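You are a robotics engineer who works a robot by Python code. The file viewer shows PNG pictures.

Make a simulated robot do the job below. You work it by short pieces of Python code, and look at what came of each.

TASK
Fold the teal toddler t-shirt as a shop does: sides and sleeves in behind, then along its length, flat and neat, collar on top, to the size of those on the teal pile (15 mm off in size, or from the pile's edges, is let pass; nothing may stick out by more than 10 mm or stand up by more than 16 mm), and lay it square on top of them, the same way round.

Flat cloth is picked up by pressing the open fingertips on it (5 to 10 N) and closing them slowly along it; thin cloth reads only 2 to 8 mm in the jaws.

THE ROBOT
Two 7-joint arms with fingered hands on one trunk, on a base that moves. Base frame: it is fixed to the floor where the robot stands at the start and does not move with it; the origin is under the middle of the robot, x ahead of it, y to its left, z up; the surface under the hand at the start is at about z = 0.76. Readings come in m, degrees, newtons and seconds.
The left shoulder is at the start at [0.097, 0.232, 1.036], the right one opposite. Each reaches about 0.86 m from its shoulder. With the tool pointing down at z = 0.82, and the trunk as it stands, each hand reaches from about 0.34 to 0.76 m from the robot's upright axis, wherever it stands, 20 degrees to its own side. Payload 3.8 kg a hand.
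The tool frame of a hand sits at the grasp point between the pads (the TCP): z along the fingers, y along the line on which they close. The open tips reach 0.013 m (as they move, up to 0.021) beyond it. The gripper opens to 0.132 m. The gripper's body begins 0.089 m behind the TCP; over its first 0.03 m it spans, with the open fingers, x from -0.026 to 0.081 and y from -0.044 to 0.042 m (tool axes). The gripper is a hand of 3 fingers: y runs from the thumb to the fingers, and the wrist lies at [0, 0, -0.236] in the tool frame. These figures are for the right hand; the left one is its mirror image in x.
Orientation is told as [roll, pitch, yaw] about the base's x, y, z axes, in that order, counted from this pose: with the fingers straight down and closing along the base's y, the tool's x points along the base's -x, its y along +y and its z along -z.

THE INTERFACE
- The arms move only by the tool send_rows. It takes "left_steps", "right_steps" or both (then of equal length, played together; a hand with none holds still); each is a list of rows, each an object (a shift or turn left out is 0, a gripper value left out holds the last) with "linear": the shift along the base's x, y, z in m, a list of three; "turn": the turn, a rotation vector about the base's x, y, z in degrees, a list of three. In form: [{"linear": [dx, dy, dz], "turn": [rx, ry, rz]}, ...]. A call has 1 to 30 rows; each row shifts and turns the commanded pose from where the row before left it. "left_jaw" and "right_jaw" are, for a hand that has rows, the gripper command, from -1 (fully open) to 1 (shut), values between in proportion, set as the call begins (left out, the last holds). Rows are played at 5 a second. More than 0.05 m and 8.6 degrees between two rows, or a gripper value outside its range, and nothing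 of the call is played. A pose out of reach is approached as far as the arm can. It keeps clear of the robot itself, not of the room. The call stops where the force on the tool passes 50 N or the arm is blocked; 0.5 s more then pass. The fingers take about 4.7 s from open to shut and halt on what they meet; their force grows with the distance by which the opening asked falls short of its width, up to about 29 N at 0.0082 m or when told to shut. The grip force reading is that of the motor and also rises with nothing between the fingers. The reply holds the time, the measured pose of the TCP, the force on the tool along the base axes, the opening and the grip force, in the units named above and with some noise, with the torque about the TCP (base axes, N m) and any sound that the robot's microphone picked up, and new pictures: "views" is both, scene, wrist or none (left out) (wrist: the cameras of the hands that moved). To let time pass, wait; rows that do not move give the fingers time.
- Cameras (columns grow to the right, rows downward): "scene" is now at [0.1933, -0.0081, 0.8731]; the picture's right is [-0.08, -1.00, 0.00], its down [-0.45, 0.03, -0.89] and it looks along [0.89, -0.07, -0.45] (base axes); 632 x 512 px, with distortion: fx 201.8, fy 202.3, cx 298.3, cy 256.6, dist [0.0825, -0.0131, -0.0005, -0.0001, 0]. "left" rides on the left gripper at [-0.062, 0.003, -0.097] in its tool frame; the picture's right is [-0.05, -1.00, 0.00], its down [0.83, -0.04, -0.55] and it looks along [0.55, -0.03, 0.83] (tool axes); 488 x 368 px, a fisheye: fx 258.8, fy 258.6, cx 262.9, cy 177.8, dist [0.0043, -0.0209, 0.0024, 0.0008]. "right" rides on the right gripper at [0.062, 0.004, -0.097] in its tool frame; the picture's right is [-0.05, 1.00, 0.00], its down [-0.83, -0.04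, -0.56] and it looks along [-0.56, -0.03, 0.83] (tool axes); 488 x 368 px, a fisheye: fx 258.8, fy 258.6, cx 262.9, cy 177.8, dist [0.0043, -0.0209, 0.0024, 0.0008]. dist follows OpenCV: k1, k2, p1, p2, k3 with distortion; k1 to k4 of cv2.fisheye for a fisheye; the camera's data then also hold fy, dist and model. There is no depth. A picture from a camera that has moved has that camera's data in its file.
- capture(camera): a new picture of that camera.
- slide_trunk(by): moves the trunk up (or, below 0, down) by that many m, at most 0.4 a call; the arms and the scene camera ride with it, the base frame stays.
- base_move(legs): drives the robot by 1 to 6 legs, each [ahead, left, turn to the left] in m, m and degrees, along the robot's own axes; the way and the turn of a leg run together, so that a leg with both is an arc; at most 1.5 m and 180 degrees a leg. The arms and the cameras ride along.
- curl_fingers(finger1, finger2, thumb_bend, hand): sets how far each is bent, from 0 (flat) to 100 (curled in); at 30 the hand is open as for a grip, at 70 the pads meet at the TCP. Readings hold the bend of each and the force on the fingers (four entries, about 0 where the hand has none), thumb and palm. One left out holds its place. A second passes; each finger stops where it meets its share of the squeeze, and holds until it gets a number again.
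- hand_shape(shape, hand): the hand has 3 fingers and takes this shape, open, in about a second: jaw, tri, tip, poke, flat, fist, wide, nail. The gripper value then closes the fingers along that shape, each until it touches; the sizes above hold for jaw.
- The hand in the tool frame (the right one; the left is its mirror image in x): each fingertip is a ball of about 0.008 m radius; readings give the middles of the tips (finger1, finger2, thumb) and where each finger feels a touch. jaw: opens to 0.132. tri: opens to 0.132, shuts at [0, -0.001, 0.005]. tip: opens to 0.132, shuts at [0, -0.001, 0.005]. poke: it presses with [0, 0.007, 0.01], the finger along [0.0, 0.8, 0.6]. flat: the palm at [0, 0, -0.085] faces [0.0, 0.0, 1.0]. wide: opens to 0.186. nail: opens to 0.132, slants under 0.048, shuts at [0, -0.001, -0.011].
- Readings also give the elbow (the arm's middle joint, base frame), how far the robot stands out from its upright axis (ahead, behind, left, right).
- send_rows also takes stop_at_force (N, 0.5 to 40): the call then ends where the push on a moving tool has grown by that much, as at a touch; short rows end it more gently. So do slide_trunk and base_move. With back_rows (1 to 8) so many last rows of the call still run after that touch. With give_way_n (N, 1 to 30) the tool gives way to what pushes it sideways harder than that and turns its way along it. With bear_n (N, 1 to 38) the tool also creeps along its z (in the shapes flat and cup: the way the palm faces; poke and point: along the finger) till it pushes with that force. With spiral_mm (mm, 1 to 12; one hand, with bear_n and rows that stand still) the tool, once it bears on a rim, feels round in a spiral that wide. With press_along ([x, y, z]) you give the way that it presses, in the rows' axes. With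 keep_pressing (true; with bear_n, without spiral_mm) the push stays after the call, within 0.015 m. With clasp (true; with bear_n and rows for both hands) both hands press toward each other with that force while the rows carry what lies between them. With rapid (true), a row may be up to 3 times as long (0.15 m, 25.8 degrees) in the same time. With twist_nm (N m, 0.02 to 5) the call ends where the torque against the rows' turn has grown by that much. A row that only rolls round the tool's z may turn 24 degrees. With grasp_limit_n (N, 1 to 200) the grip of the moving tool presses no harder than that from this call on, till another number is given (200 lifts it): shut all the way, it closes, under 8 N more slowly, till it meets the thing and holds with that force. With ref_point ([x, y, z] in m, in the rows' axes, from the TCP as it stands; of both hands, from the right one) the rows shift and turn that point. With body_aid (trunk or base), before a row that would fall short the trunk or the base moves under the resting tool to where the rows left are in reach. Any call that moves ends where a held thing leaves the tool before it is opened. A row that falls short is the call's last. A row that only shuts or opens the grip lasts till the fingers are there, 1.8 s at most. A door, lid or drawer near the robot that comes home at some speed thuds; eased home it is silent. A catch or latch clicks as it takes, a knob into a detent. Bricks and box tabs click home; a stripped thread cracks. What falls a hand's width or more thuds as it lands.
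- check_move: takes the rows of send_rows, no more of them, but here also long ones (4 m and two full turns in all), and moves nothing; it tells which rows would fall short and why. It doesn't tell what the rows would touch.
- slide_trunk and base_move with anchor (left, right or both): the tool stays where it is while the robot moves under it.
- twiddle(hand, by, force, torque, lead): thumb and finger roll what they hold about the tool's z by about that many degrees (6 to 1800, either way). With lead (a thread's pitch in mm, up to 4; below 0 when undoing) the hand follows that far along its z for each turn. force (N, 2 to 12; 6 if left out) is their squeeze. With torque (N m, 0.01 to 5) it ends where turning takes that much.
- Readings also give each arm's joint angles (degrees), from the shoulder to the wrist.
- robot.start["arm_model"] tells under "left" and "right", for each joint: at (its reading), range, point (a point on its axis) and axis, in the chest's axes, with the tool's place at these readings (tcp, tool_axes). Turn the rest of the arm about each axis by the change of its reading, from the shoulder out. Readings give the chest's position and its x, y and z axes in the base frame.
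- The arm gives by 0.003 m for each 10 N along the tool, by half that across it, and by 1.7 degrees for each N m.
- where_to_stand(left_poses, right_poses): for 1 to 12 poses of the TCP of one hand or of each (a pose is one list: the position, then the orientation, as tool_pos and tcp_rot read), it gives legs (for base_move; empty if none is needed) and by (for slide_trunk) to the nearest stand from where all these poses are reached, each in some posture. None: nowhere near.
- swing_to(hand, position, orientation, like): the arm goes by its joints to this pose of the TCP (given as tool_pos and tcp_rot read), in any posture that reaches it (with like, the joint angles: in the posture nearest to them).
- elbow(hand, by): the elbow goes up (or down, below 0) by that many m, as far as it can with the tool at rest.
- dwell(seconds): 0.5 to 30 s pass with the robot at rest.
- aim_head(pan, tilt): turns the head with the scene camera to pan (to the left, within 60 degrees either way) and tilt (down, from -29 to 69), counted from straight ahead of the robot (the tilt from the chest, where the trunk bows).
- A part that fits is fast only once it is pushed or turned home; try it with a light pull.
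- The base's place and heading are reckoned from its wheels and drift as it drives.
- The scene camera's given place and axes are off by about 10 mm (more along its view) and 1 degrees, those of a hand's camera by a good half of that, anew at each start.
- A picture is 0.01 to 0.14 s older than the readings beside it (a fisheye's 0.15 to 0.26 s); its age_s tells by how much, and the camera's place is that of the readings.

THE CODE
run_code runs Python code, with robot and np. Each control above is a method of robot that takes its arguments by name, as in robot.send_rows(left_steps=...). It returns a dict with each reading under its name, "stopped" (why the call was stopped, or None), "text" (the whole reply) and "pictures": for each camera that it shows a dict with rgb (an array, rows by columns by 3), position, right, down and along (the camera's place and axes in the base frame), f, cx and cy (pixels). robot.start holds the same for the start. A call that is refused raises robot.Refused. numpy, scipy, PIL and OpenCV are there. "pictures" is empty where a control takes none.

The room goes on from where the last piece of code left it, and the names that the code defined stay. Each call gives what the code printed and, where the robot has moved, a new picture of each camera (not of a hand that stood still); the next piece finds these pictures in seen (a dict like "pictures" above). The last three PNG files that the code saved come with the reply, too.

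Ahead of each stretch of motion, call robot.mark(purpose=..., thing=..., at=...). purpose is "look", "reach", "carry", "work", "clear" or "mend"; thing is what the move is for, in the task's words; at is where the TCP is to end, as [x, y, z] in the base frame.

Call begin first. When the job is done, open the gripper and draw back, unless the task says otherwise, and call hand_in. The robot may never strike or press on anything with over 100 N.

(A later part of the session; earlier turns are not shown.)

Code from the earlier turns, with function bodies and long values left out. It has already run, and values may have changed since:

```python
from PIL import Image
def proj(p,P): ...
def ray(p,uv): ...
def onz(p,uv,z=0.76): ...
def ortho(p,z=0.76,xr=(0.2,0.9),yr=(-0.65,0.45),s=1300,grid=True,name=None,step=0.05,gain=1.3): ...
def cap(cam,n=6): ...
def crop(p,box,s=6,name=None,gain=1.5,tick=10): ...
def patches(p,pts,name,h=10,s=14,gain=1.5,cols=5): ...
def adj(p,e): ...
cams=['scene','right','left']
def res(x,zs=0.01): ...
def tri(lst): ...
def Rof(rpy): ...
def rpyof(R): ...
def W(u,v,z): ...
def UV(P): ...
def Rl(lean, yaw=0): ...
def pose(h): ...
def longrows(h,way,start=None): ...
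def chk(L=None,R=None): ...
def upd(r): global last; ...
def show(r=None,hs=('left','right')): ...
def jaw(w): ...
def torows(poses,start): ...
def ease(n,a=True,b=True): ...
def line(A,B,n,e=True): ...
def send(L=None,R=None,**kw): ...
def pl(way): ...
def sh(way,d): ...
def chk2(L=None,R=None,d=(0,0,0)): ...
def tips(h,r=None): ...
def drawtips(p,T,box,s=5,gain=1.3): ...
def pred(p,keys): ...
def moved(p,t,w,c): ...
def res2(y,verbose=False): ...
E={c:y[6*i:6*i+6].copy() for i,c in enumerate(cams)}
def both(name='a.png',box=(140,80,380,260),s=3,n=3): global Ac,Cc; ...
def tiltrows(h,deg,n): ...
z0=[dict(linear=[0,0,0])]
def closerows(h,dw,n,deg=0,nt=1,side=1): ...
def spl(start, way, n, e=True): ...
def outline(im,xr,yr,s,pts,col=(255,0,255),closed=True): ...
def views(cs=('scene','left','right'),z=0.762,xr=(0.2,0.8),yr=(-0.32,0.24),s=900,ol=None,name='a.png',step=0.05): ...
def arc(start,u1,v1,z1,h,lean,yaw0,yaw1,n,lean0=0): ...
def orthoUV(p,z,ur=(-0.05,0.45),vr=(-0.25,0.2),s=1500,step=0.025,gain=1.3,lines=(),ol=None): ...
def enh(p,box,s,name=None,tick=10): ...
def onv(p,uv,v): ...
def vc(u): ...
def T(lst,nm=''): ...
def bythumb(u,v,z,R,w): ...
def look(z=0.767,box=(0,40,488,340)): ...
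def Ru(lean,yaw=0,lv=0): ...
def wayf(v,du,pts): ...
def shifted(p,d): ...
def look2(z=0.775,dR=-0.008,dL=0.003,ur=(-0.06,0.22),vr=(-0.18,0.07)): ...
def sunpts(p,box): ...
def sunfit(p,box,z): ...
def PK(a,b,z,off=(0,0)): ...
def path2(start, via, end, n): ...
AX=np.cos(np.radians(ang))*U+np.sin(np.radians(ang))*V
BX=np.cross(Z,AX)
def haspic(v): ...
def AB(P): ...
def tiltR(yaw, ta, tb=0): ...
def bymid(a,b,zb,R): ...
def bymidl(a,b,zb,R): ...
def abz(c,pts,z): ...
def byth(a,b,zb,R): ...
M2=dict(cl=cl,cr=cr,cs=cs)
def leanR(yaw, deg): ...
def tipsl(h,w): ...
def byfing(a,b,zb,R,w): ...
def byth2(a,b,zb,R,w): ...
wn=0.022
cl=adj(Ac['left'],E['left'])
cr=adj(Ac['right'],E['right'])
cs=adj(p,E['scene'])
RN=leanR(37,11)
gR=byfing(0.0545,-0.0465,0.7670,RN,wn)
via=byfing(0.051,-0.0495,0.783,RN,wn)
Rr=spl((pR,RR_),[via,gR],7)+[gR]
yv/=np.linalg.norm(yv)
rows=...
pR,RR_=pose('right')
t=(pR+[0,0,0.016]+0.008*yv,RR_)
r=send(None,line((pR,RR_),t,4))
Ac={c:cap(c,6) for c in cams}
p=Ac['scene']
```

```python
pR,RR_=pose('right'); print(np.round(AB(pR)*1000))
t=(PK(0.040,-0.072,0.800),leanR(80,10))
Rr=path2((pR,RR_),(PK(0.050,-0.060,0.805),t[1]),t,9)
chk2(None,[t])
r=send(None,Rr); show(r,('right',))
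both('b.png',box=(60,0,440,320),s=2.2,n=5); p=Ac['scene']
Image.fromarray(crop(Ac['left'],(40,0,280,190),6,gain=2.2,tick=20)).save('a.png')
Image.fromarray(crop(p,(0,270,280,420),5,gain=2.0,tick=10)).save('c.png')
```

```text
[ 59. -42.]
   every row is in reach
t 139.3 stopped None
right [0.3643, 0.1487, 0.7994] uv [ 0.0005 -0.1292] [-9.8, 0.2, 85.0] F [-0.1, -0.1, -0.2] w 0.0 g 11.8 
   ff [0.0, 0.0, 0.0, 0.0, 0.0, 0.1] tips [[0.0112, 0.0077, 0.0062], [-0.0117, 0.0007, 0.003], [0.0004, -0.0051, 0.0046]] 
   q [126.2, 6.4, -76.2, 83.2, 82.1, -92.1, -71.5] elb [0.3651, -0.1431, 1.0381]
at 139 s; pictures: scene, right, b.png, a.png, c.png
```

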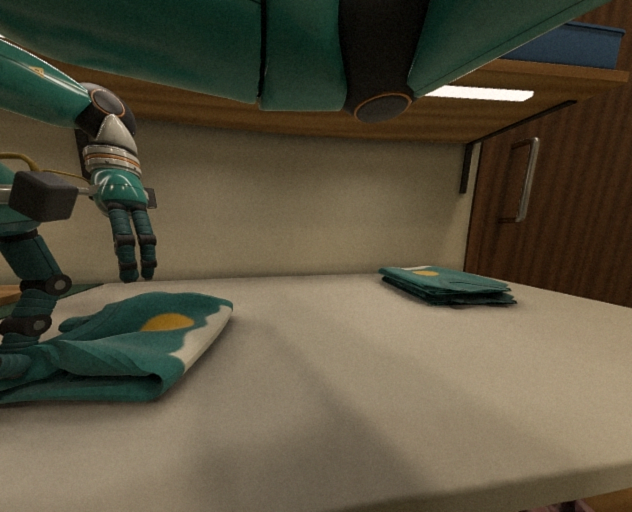

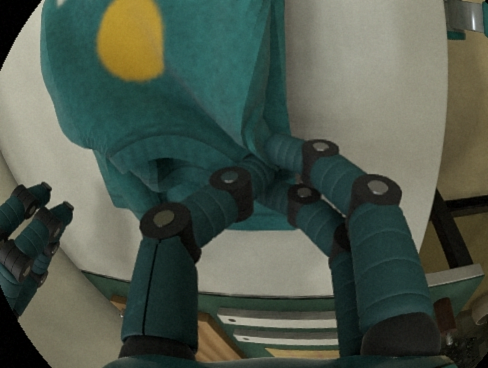

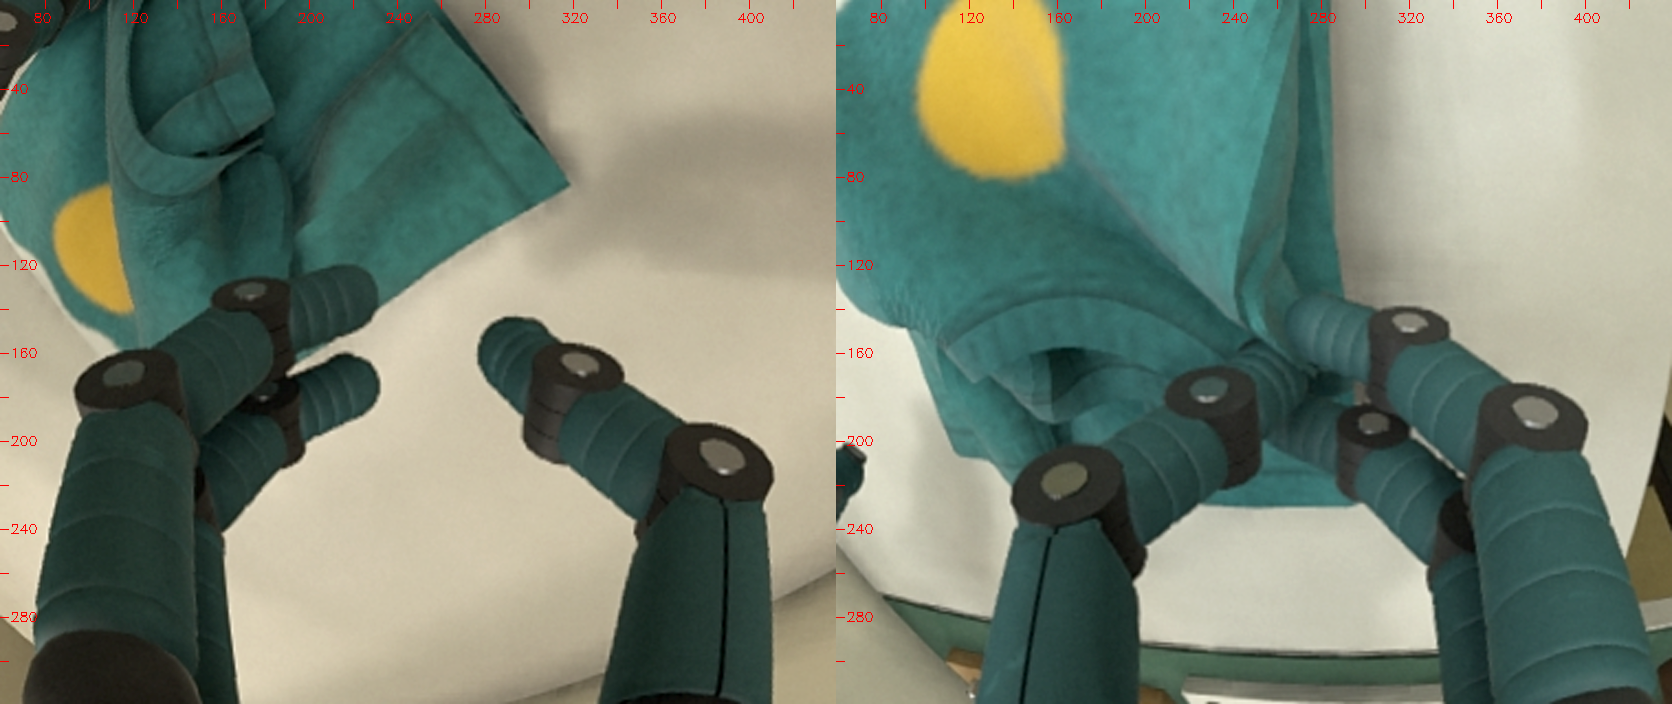

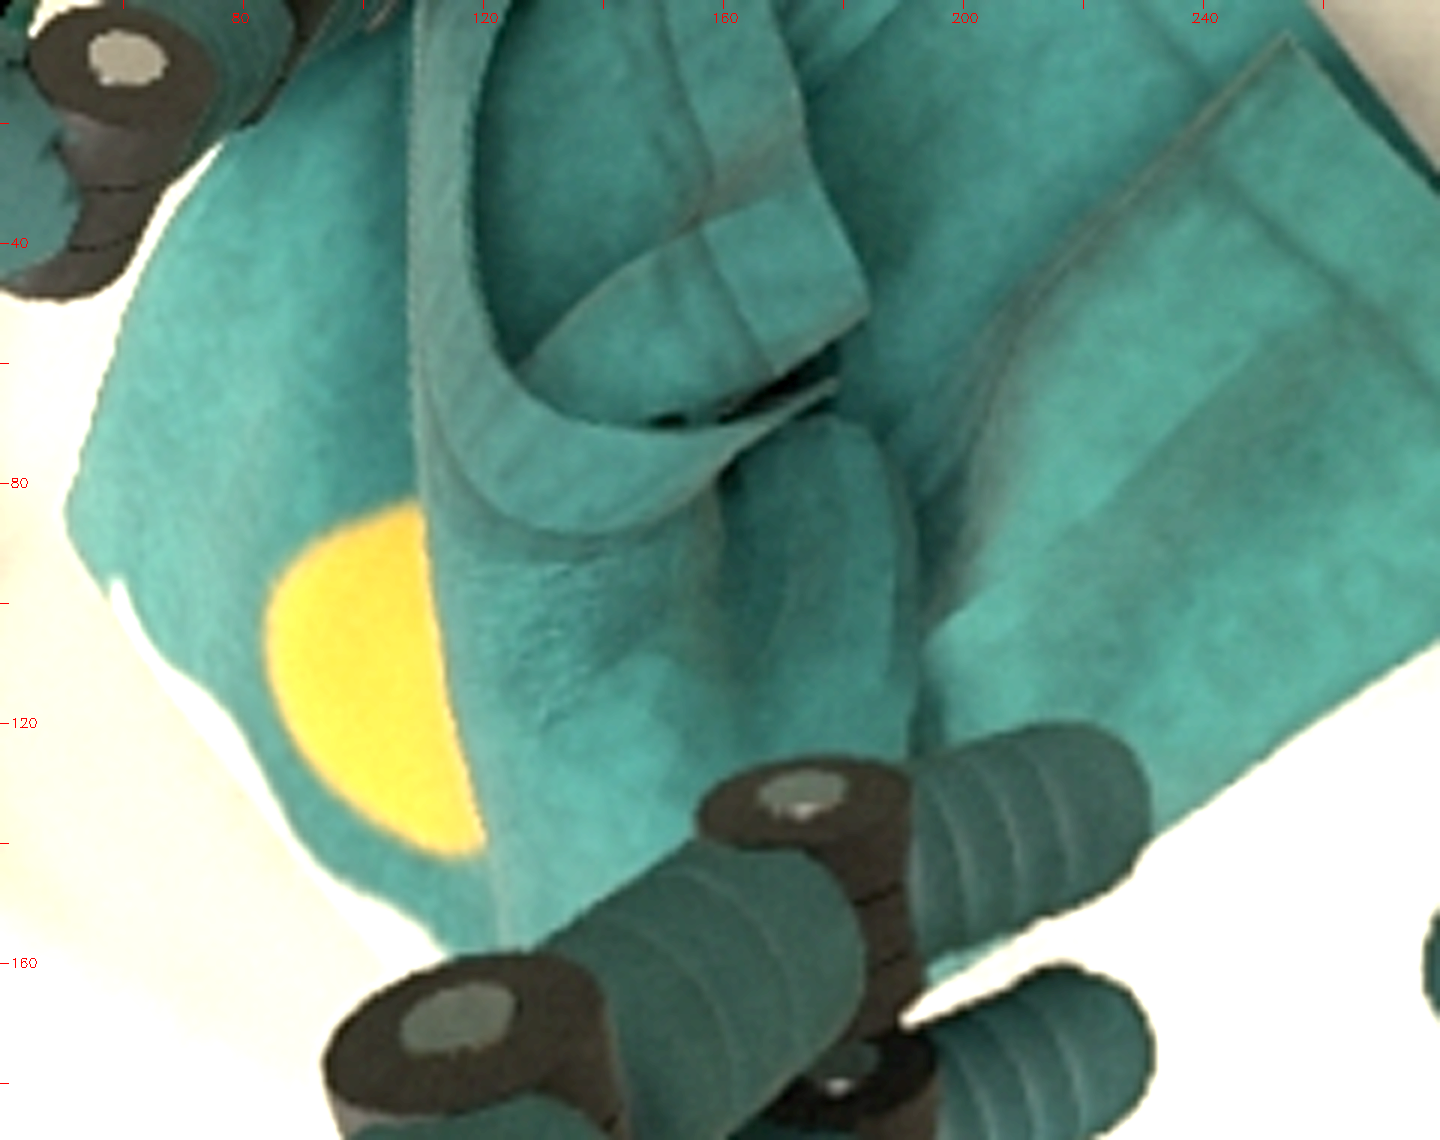

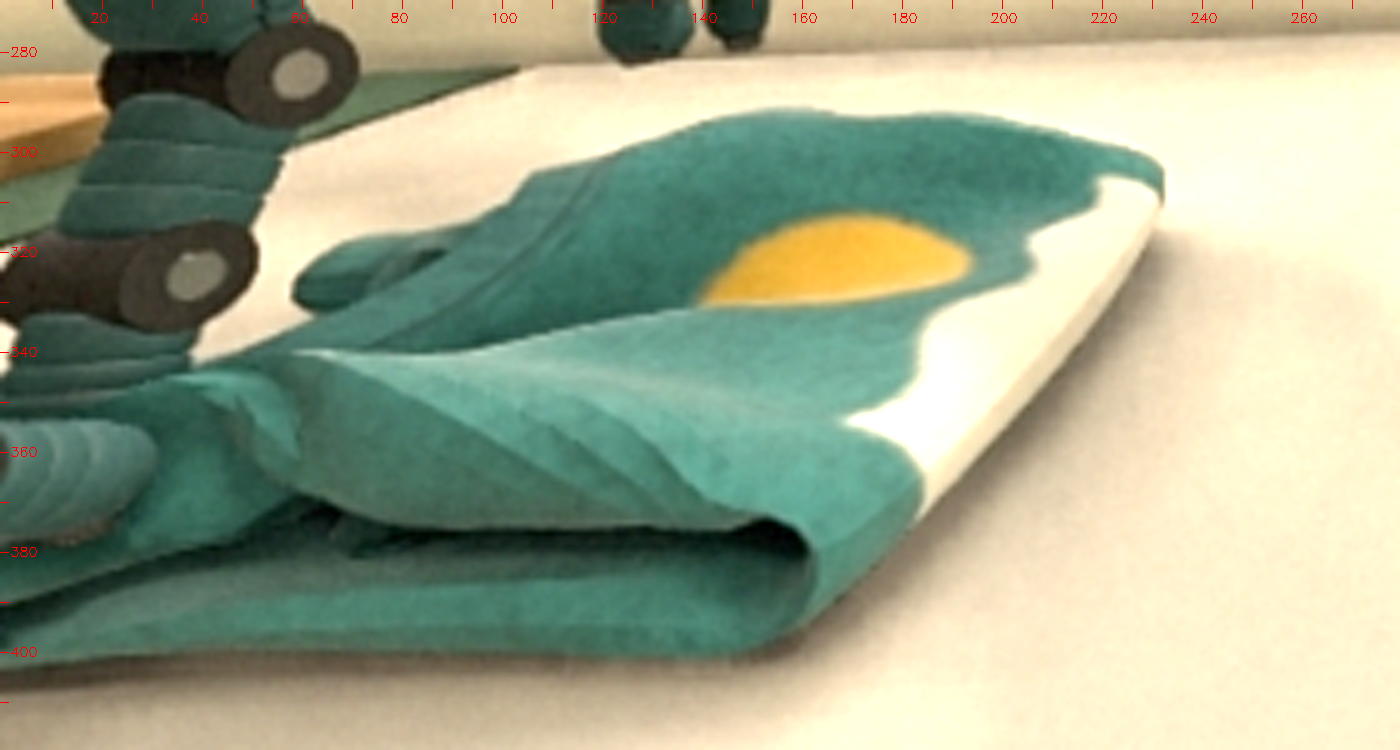

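```python
cl=adj(Ac['left'],E['left']); cr=adj(Ac['right'],E['right']); cs=adj(p,E['scene'])
M4=dict(cl=cl,cr=cr,cs=cs)
for z in (0.772,0.778,0.784):
    print(z,'far lobe',abz(cl,[(160,78),(168,70),(178,69),(187,75),(192,90),(192,110),(190,125)],z))
print('left cam: hem',abz(cl,[(258,2),(318,84),(270,112),(232,139),(190,168)],0.763))
print('right cam: near edge',abz(cr,[(284,2),(286,80),(290,130)],0.765),'hem',abz(cr,[(240,229),(295,229),(113,207)],0.763))
print('scene: near edge',abz(cs,[(0,402),(60,400),(120,401),(150,401)],0.761),'fold',abz(cs,[(170,389),(200,355),(225,324),(231,312)],0.766))
for nm,a,b in [('sun',(97,113),(128,42))]:
    X,e=tri([(cl,a),(cr,b)]); print(nm,np.round(AB(X)*1000),X[2],e)
Image.fromarray(crop(cap('right',8),(30,0,340,250),4.6,gain=1.5,tick=20)).save('a.png')
```

```text
0.772 far lobe [[51.0, 1.0], [41.0, 2.0], [34.0, 7.0], [32.0, 15.0], [37.0, 25.0], [48.0, 36.0], [58.0, 43.0]]
0.778 far lobe [[47.0, 3.0], [38.0, 3.0], [31.0, 8.0], [29.0, 16.0], [34.0, 26.0], [45.0, 36.0], [54.0, 43.0]]
0.784 far lobe [[43.0, 4.0], [34.0, 5.0], [28.0, 10.0], [26.0, 17.0], [31.0, 27.0], [41.0, 37.0], [50.0, 43.0]]
left cam: hem [[-36.0, 9.0], [-32.0, 76.0], [7.0, 73.0], [44.0, 73.0], [95.0, 70.0]]
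right cam: near edge [[121.0, -83.0], [78.0, -81.0], [48.0, -81.0]] hem [[-38.0, -38.0], [-34.0, -82.0], [-24.0, 91.0]]
scene: near edge [[29.0, -82.0], [73.0, -84.0], [121.0, -89.0], [144.0, -91.0]] fold [[157.0, -86.0], [161.0, -43.0], [164.0, 25.0], [161.0, 65.0]]
sun [109. -15.] 0.7954 [array([-1.7,  8.1]), array([11.3,  5.7])]
at 139 s; pictures: a.png
```

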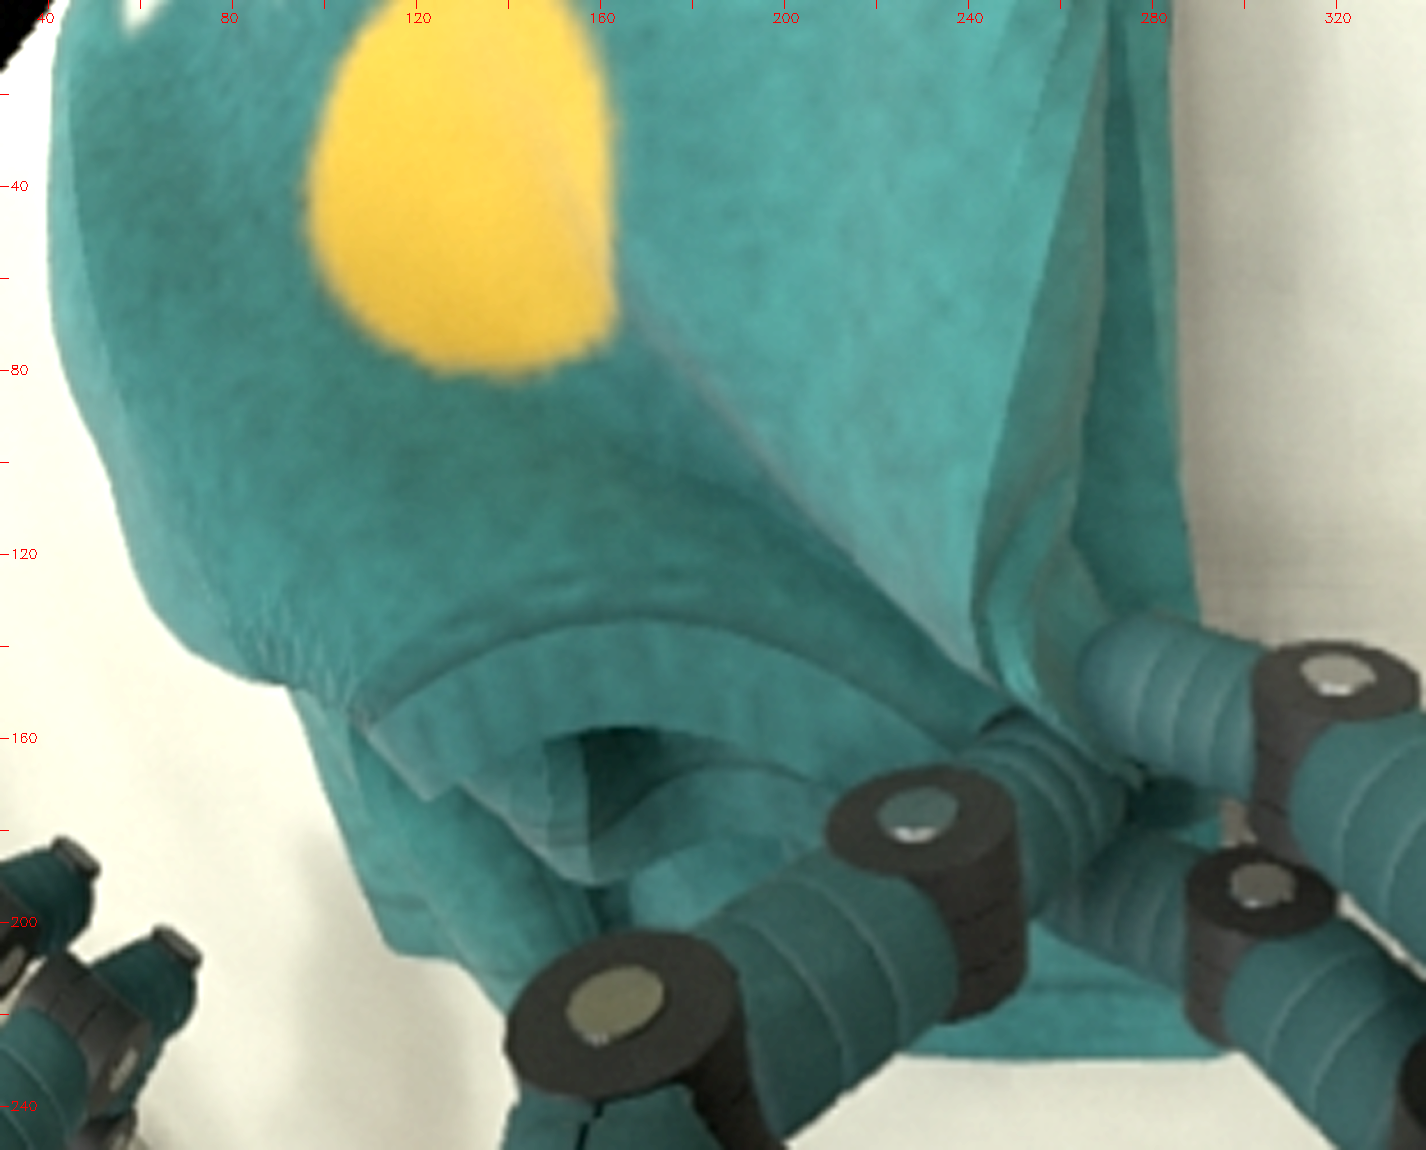

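```python
RF=leanR(124,-10)
hL=byth2(0.029,0.044,0.803,RF,wn)
tp=hL[0]+tipsl('left',wn)@RF.T; print(np.round(AB(tp)*1000).tolist(),np.round(tp[:,2],4))
pL,RL_=pose('left')
chk2([hL],[pose('right')])
L=spl((pL,RL_),[(hL[0]+[0,0,0.008]-0.012*AX+0.015*BX,RF),hL],7)
robot.mark(purpose='mend',thing='teal toddler t-shirt (pinch the far shoulder)',at=[float(a) for a in hL[0]-[0,0,0.03]])
r=send(L,None); show(r)
Ac={c:cap(c,6) for c in cams}; p=Ac['scene']
Image.fromarray(crop(Ac['left'],(130,20,390,230),5,gain=2.2,tick=20)).save('a.png')
Image.fromarray(crop(Ac['right'],(20,20,300,260),4.5,gain=1.6,tick=20)).save('b.png')
```

```text
[[45.0, 7.0], [63.0, 23.0], [29.0, 44.0]] [0.8168 0.8168 0.811 ]
   every row is in reach
t 140.9 stopped None
left [0.4655, 0.1427, 0.8182] uv [ 0.0149 -0.0289] [10.2, -0.2, 129.0] F [0.7, 0.3, 0.2] w 0.0215 g 0.0 
   ff [0.0, 0.0, 0.1, 0.0, 0.0, 0.0] tips [[-0.0121, 0.0194, 0.0042], [0.0114, 0.0187, 0.0044], [0.0001, -0.0201, 0.0047]] 
   q [118.1, 74.3, -83.4, 104.8, -71.1, 82.2, 93.9] elb [0.31, 0.3988, 1.0839]
right [0.3643, 0.1488, 0.7995] uv [ 0.0004 -0.1292] [-9.8, 0.3, 84.9] F [-0.1, -0.2, -0.1] w 0.0 g 12.4 
   ff [0.0, 0.0, 0.0, 0.1, 0.0, 0.0] tips [[0.0112, 0.0077, 0.0062], [-0.0117, 0.0007, 0.003], [0.0004, -0.0051, 0.0046]] 
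   q [126.2, 6.4, -76.2, 83.1, 82.1, -92.2, -71.5] elb [0.3651, -0.1431, 1.0381]
at 141 s; pictures: scene, left, a.png, b.png
```

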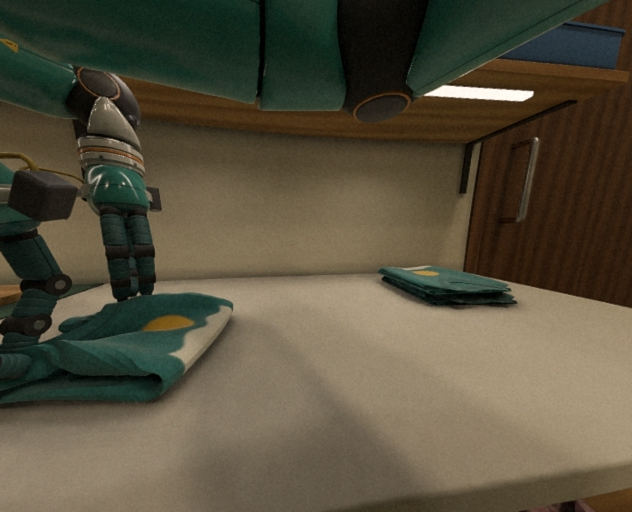

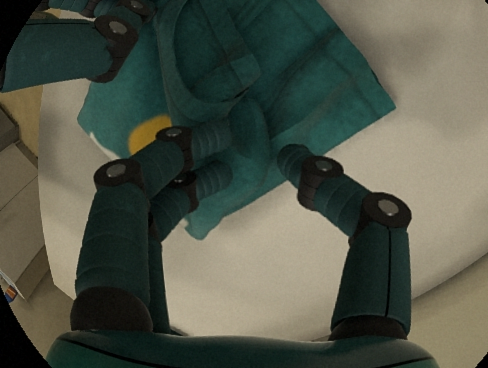

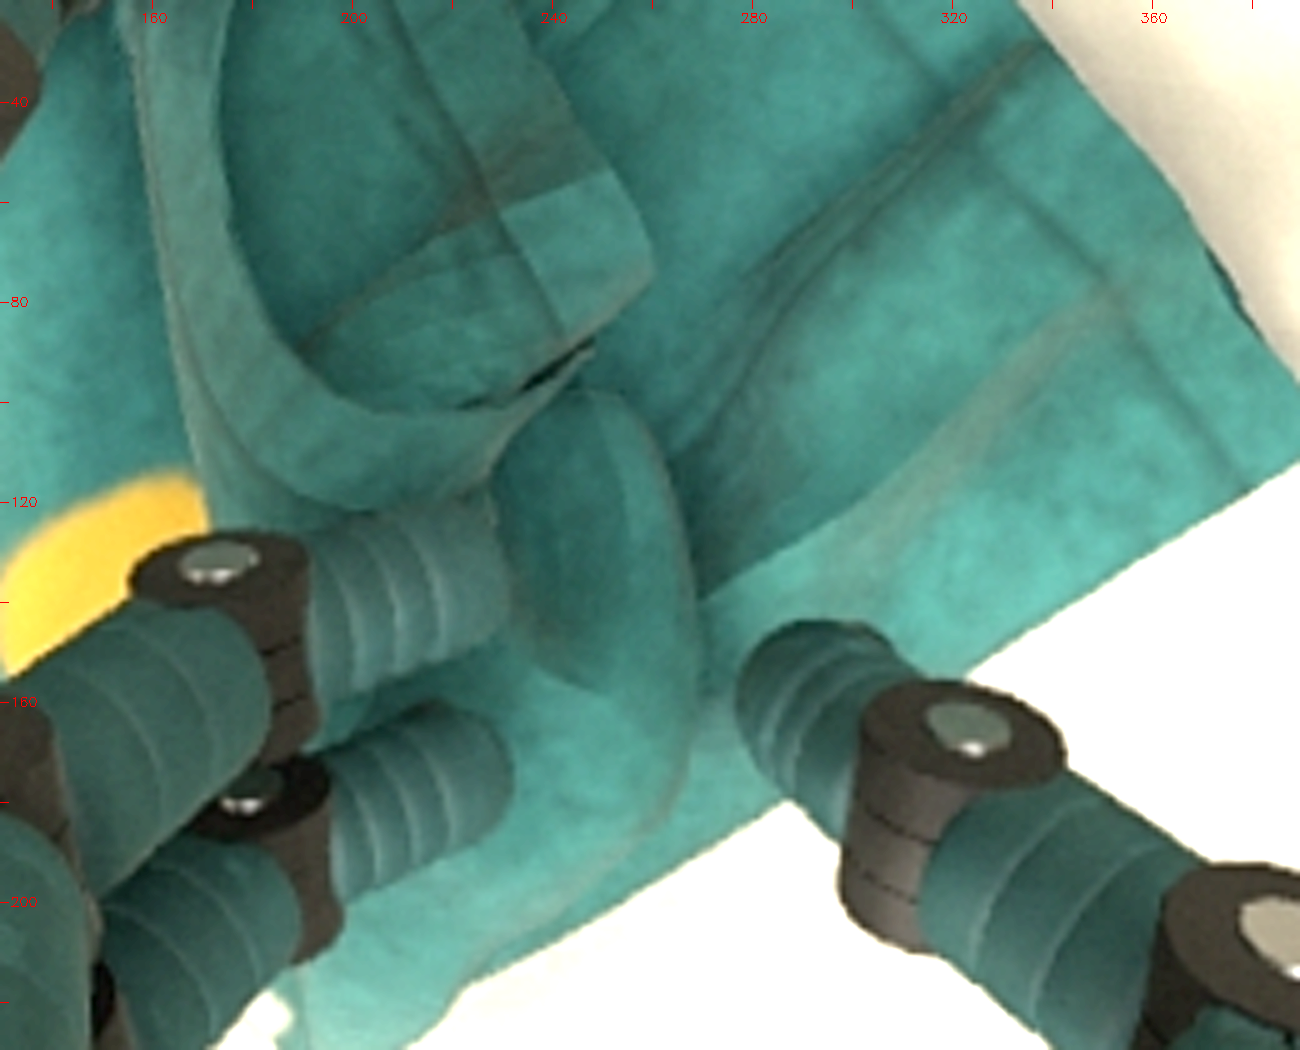

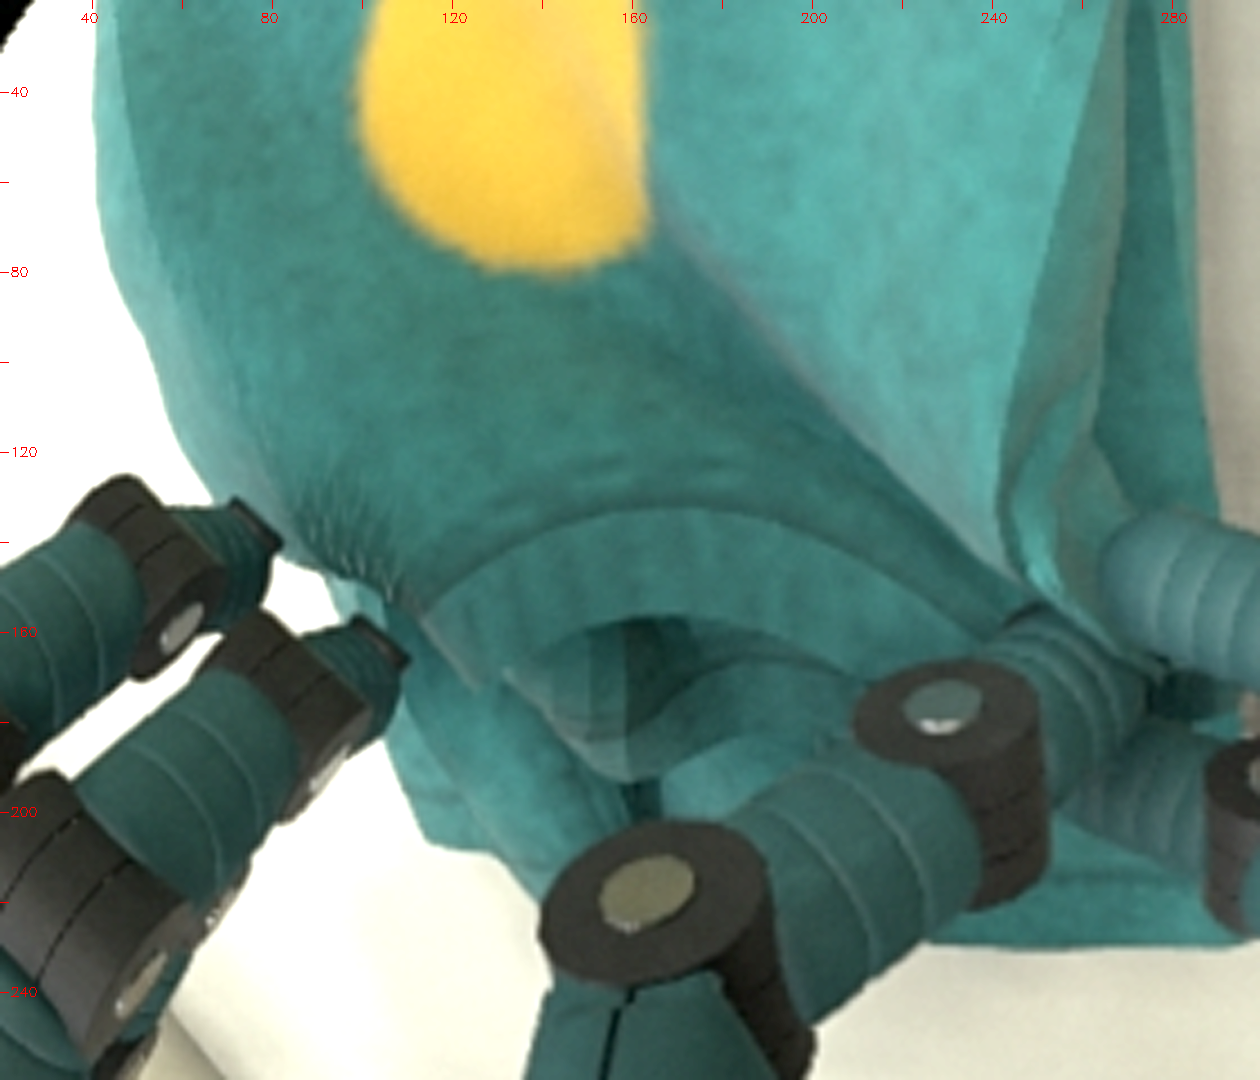

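```python
cl=adj(Ac['left'],E['left'])
for nm,a,b in [('corner',(180,69),(251,98)),('crease end',(162,117),(243,156)),('band end',(178,62),(248,88)),('back band kink',(184,50),(260,73)),('flap ridge pt',(212,94),(296,124)),('flap corner',(254,5),(337,27)),('bulge top',(156,77),(227,116))]:
    X,e=tri([(M4['cl'],a),(cl,b)]); print(nm,np.round(AB(X)*1000),X[2],e)
for z in (0.775,0.783,0.79):
    print(z,'far lobe',abz(cl,[(240,98),(251,98),(260,107),(266,125),(269,145),(268,168),(260,185),(240,200)],z))
print(np.round(AB(tips('left'))*1000).tolist(),tips('left')[:,2])
```

```text
corner [34.  8.] 0.7719 [array([-0.2,  0.4]), array([ 0.1, -0.5])]
crease end [52. 27.] 0.7995 [array([-0.2,  0.5]), array([ 0.2, -0.6])]
band end [31.  3.] 0.7703 [array([ 0.1, -0.4]), array([-0.1,  0.5])]
back band kink [18.  2.] 0.7779 [array([ 0.4, -1.4]), array([-0.3,  1.6])]
flap ridge pt [23. 38.] 0.781 [array([ 0.2, -0.5]), array([-0.2,  0.6])]
flap corner [-34.  11.] 0.7719 [array([-0. ,  0.1]), array([ 0. , -0.1])]
bulge top [43.  4.] 0.7903 [array([-1.4,  3.1]), array([ 1.3, -3.7])]
0.775 far lobe [[38.0, 3.0], [33.0, 8.0], [33.0, 16.0], [39.0, 27.0], [47.0, 38.0], [60.0, 50.0], [75.0, 56.0], [97.0, 56.0]]
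0.783 far lobe [[35.0, 3.0], [30.0, 8.0], [30.0, 15.0], [36.0, 26.0], [44.0, 36.0], [56.0, 48.0], [70.0, 54.0], [91.0, 53.0]]
0.79 far lobe [[32.0, 3.0], [27.0, 7.0], [28.0, 15.0], [33.0, 24.0], [41.0, 34.0], [52.0, 45.0], [65.0, 51.0], [86.0, 51.0]]
[[46.0, 7.0], [63.0, 23.0], [29.0, 44.0]] [0.81754406 0.81714124 0.81001458]
at 141 s; pictures: none, as the robot has not moved
```

```python
gL=byth2(0.0355,0.0445,0.7720,RF,wn)
pL,RL_=pose('left')
L=spl((pL,RL_),[byth2(0.032,0.047,0.785,RF,wn),gL],6)+[gL]
r=send(L,None); show(r,('left',))
print(np.round(AB(tips('left'))*1000).tolist(),tips('left')[:,2])
Ac={c:cap(c,6) for c in cams}; p=Ac['scene']
Image.fromarray(crop(Ac['left'],(130,30,390,250),5,gain=2.3,tick=20)).save('a.png')
Image.fromarray(crop(Ac['right'],(20,20,300,260),4.5,gain=1.6,tick=20)).save('b.png')
```

```text
t 142.6 stopped None
left [0.4658, 0.1367, 0.7882] uv [ 0.0209 -0.0291] [9.9, 0.2, 128.4] F [0.7, 0.1, 1.1] w 0.0217 g 0.0 
   ff [0.0, 0.0, 0.1, 0.0, 0.0, 0.0] tips [[-0.0121, 0.0194, 0.0042], [0.0114, 0.0187, 0.0044], [0.0001, -0.0201, 0.0047]] 
   q [115.2, 72.6, -84.3, 105.1, -74.1, 78.8, 94.3] elb [0.3159, 0.3951, 1.07]
[[51.0, 7.0], [69.0, 23.0], [35.0, 45.0]] [0.78735573 0.78712039 0.78011461]
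at 143 s; pictures: scene, left, a.png, b.png
```

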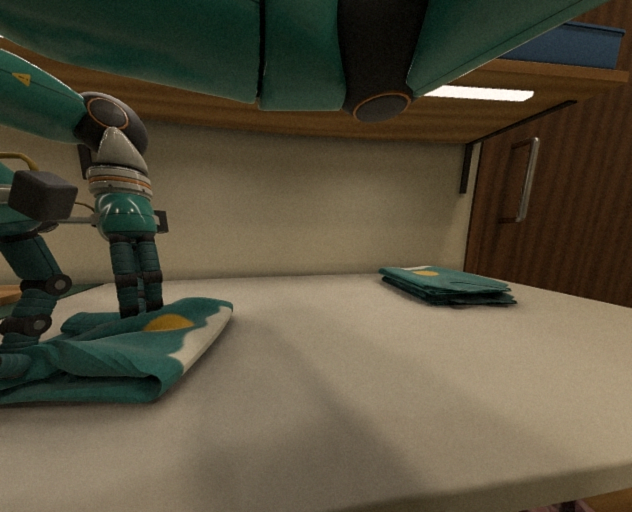

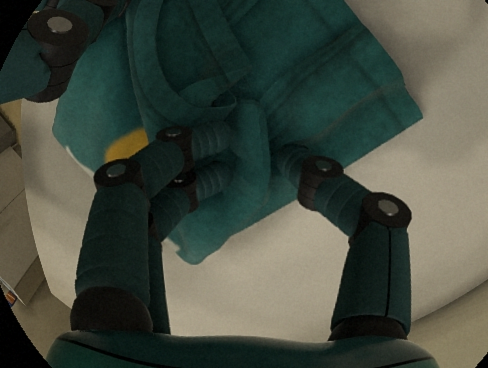

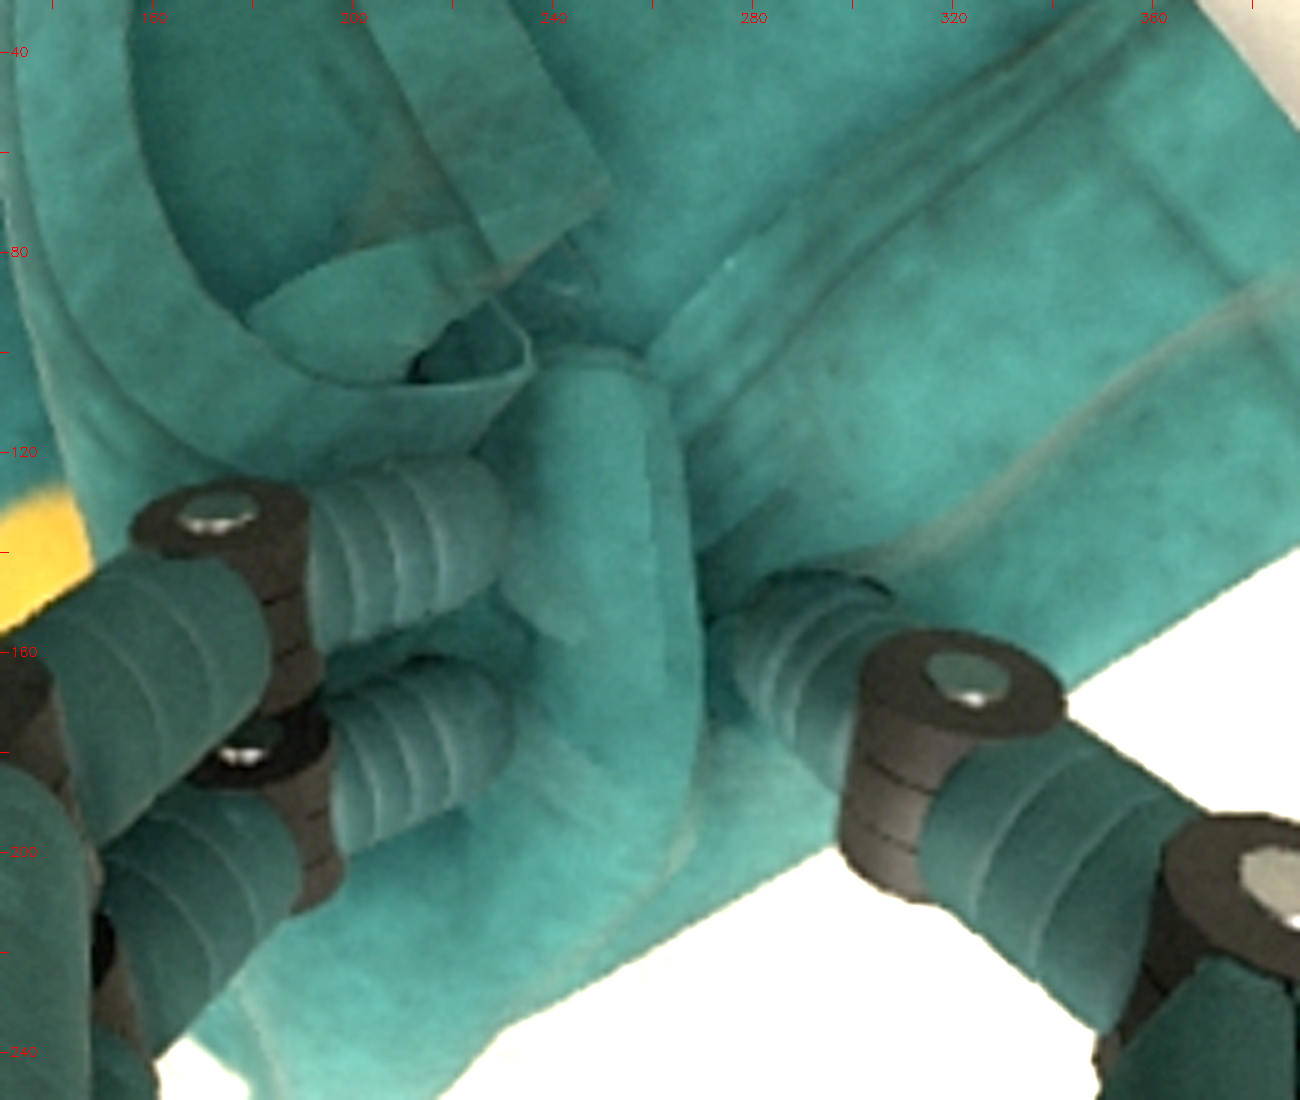

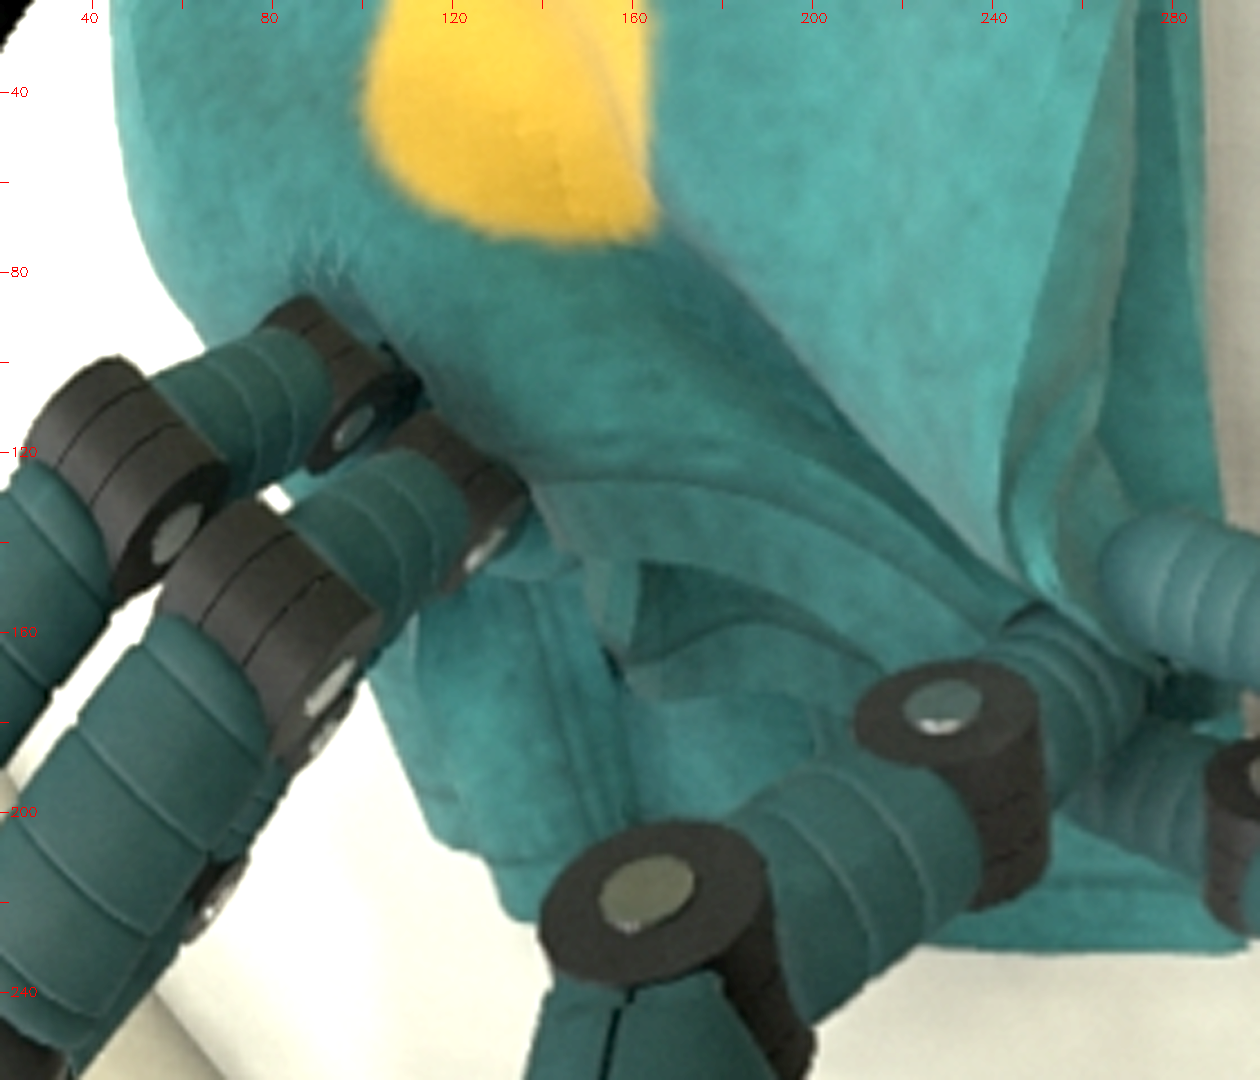

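```python
pL,RL_=pose('left'); yv=RL_[:,1].copy(); yv[2]=0; yv/=np.linalg.norm(yv)
rows=[dict(linear=[float(a) for a in (-0.0013*yv+np.array([0,0,dz]))],turn=[0,0,0]) for dz in (-0.001,-0.0005,0,0)]+z0*3
r=upd(robot.send_rows(left_steps=rows,left_jaw=1,grasp_limit_n=12)); show(r,('left',))
pL,RL_=pose('left')
t=(pL+[0,0,0.018]-0.008*yv,RL_)
robot.mark(purpose='mend',thing='teal toddler t-shirt (draw the far shoulder back out)',at=[float(a) for a in t[0]])
r=send(line((pL,RL_),t,4),None); show(r,('left',)); print(np.round(AB(pose('left')[0])*1000))
Ac={c:cap(c,6) for c in cams}; p=Ac['scene']
Image.fromarray(crop(Ac['left'],(130,30,390,250),5,gain=2.3,tick=20)).save('a.png')
Image.fromarray(crop(Ac['right'],(20,20,300,260),4.5,gain=1.6,tick=20)).save('b.png')
```

```text
t 144.5 stopped None
left [0.4699, 0.1392, 0.7867] uv [ 0.0188 -0.0248] [10.0, 0.2, 128.4] F [0.4, 0.0, 1.4] w 0.0 g 11.9 
   ff [0.0, 0.1, 0.0, 0.0, 0.0, 0.1] tips [[-0.0118, -0.0023, 0.0041], [0.0123, 0.008, 0.0067], [-0.0009, -0.0045, 0.0044]] 
   q [114.9, 72.5, -84.3, 104.1, -74.1, 78.9, 93.4] elb [0.3159, 0.395, 1.0689]
t 145.7 stopped None
left [0.4761, 0.1446, 0.8037] uv [ 0.0139 -0.0181] [10.0, 0.2, 128.4] F [0.0, 0.2, -0.1] w 0.0 g 11.5 
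   ff [0.1, 0.0, 0.0, 0.0, 0.0, 0.0] tips [[-0.0118, -0.0023, 0.0041], [0.0123, 0.008, 0.0067], [-0.0009, -0.0045, 0.0044]] 
   q [116.2, 73.0, -83.3, 102.6, -72.6, 81.2, 92.0] elb [0.3151, 0.3961, 1.075]
[39. 40.]
at 146 s; pictures: scene, left, a.png, b.png
```

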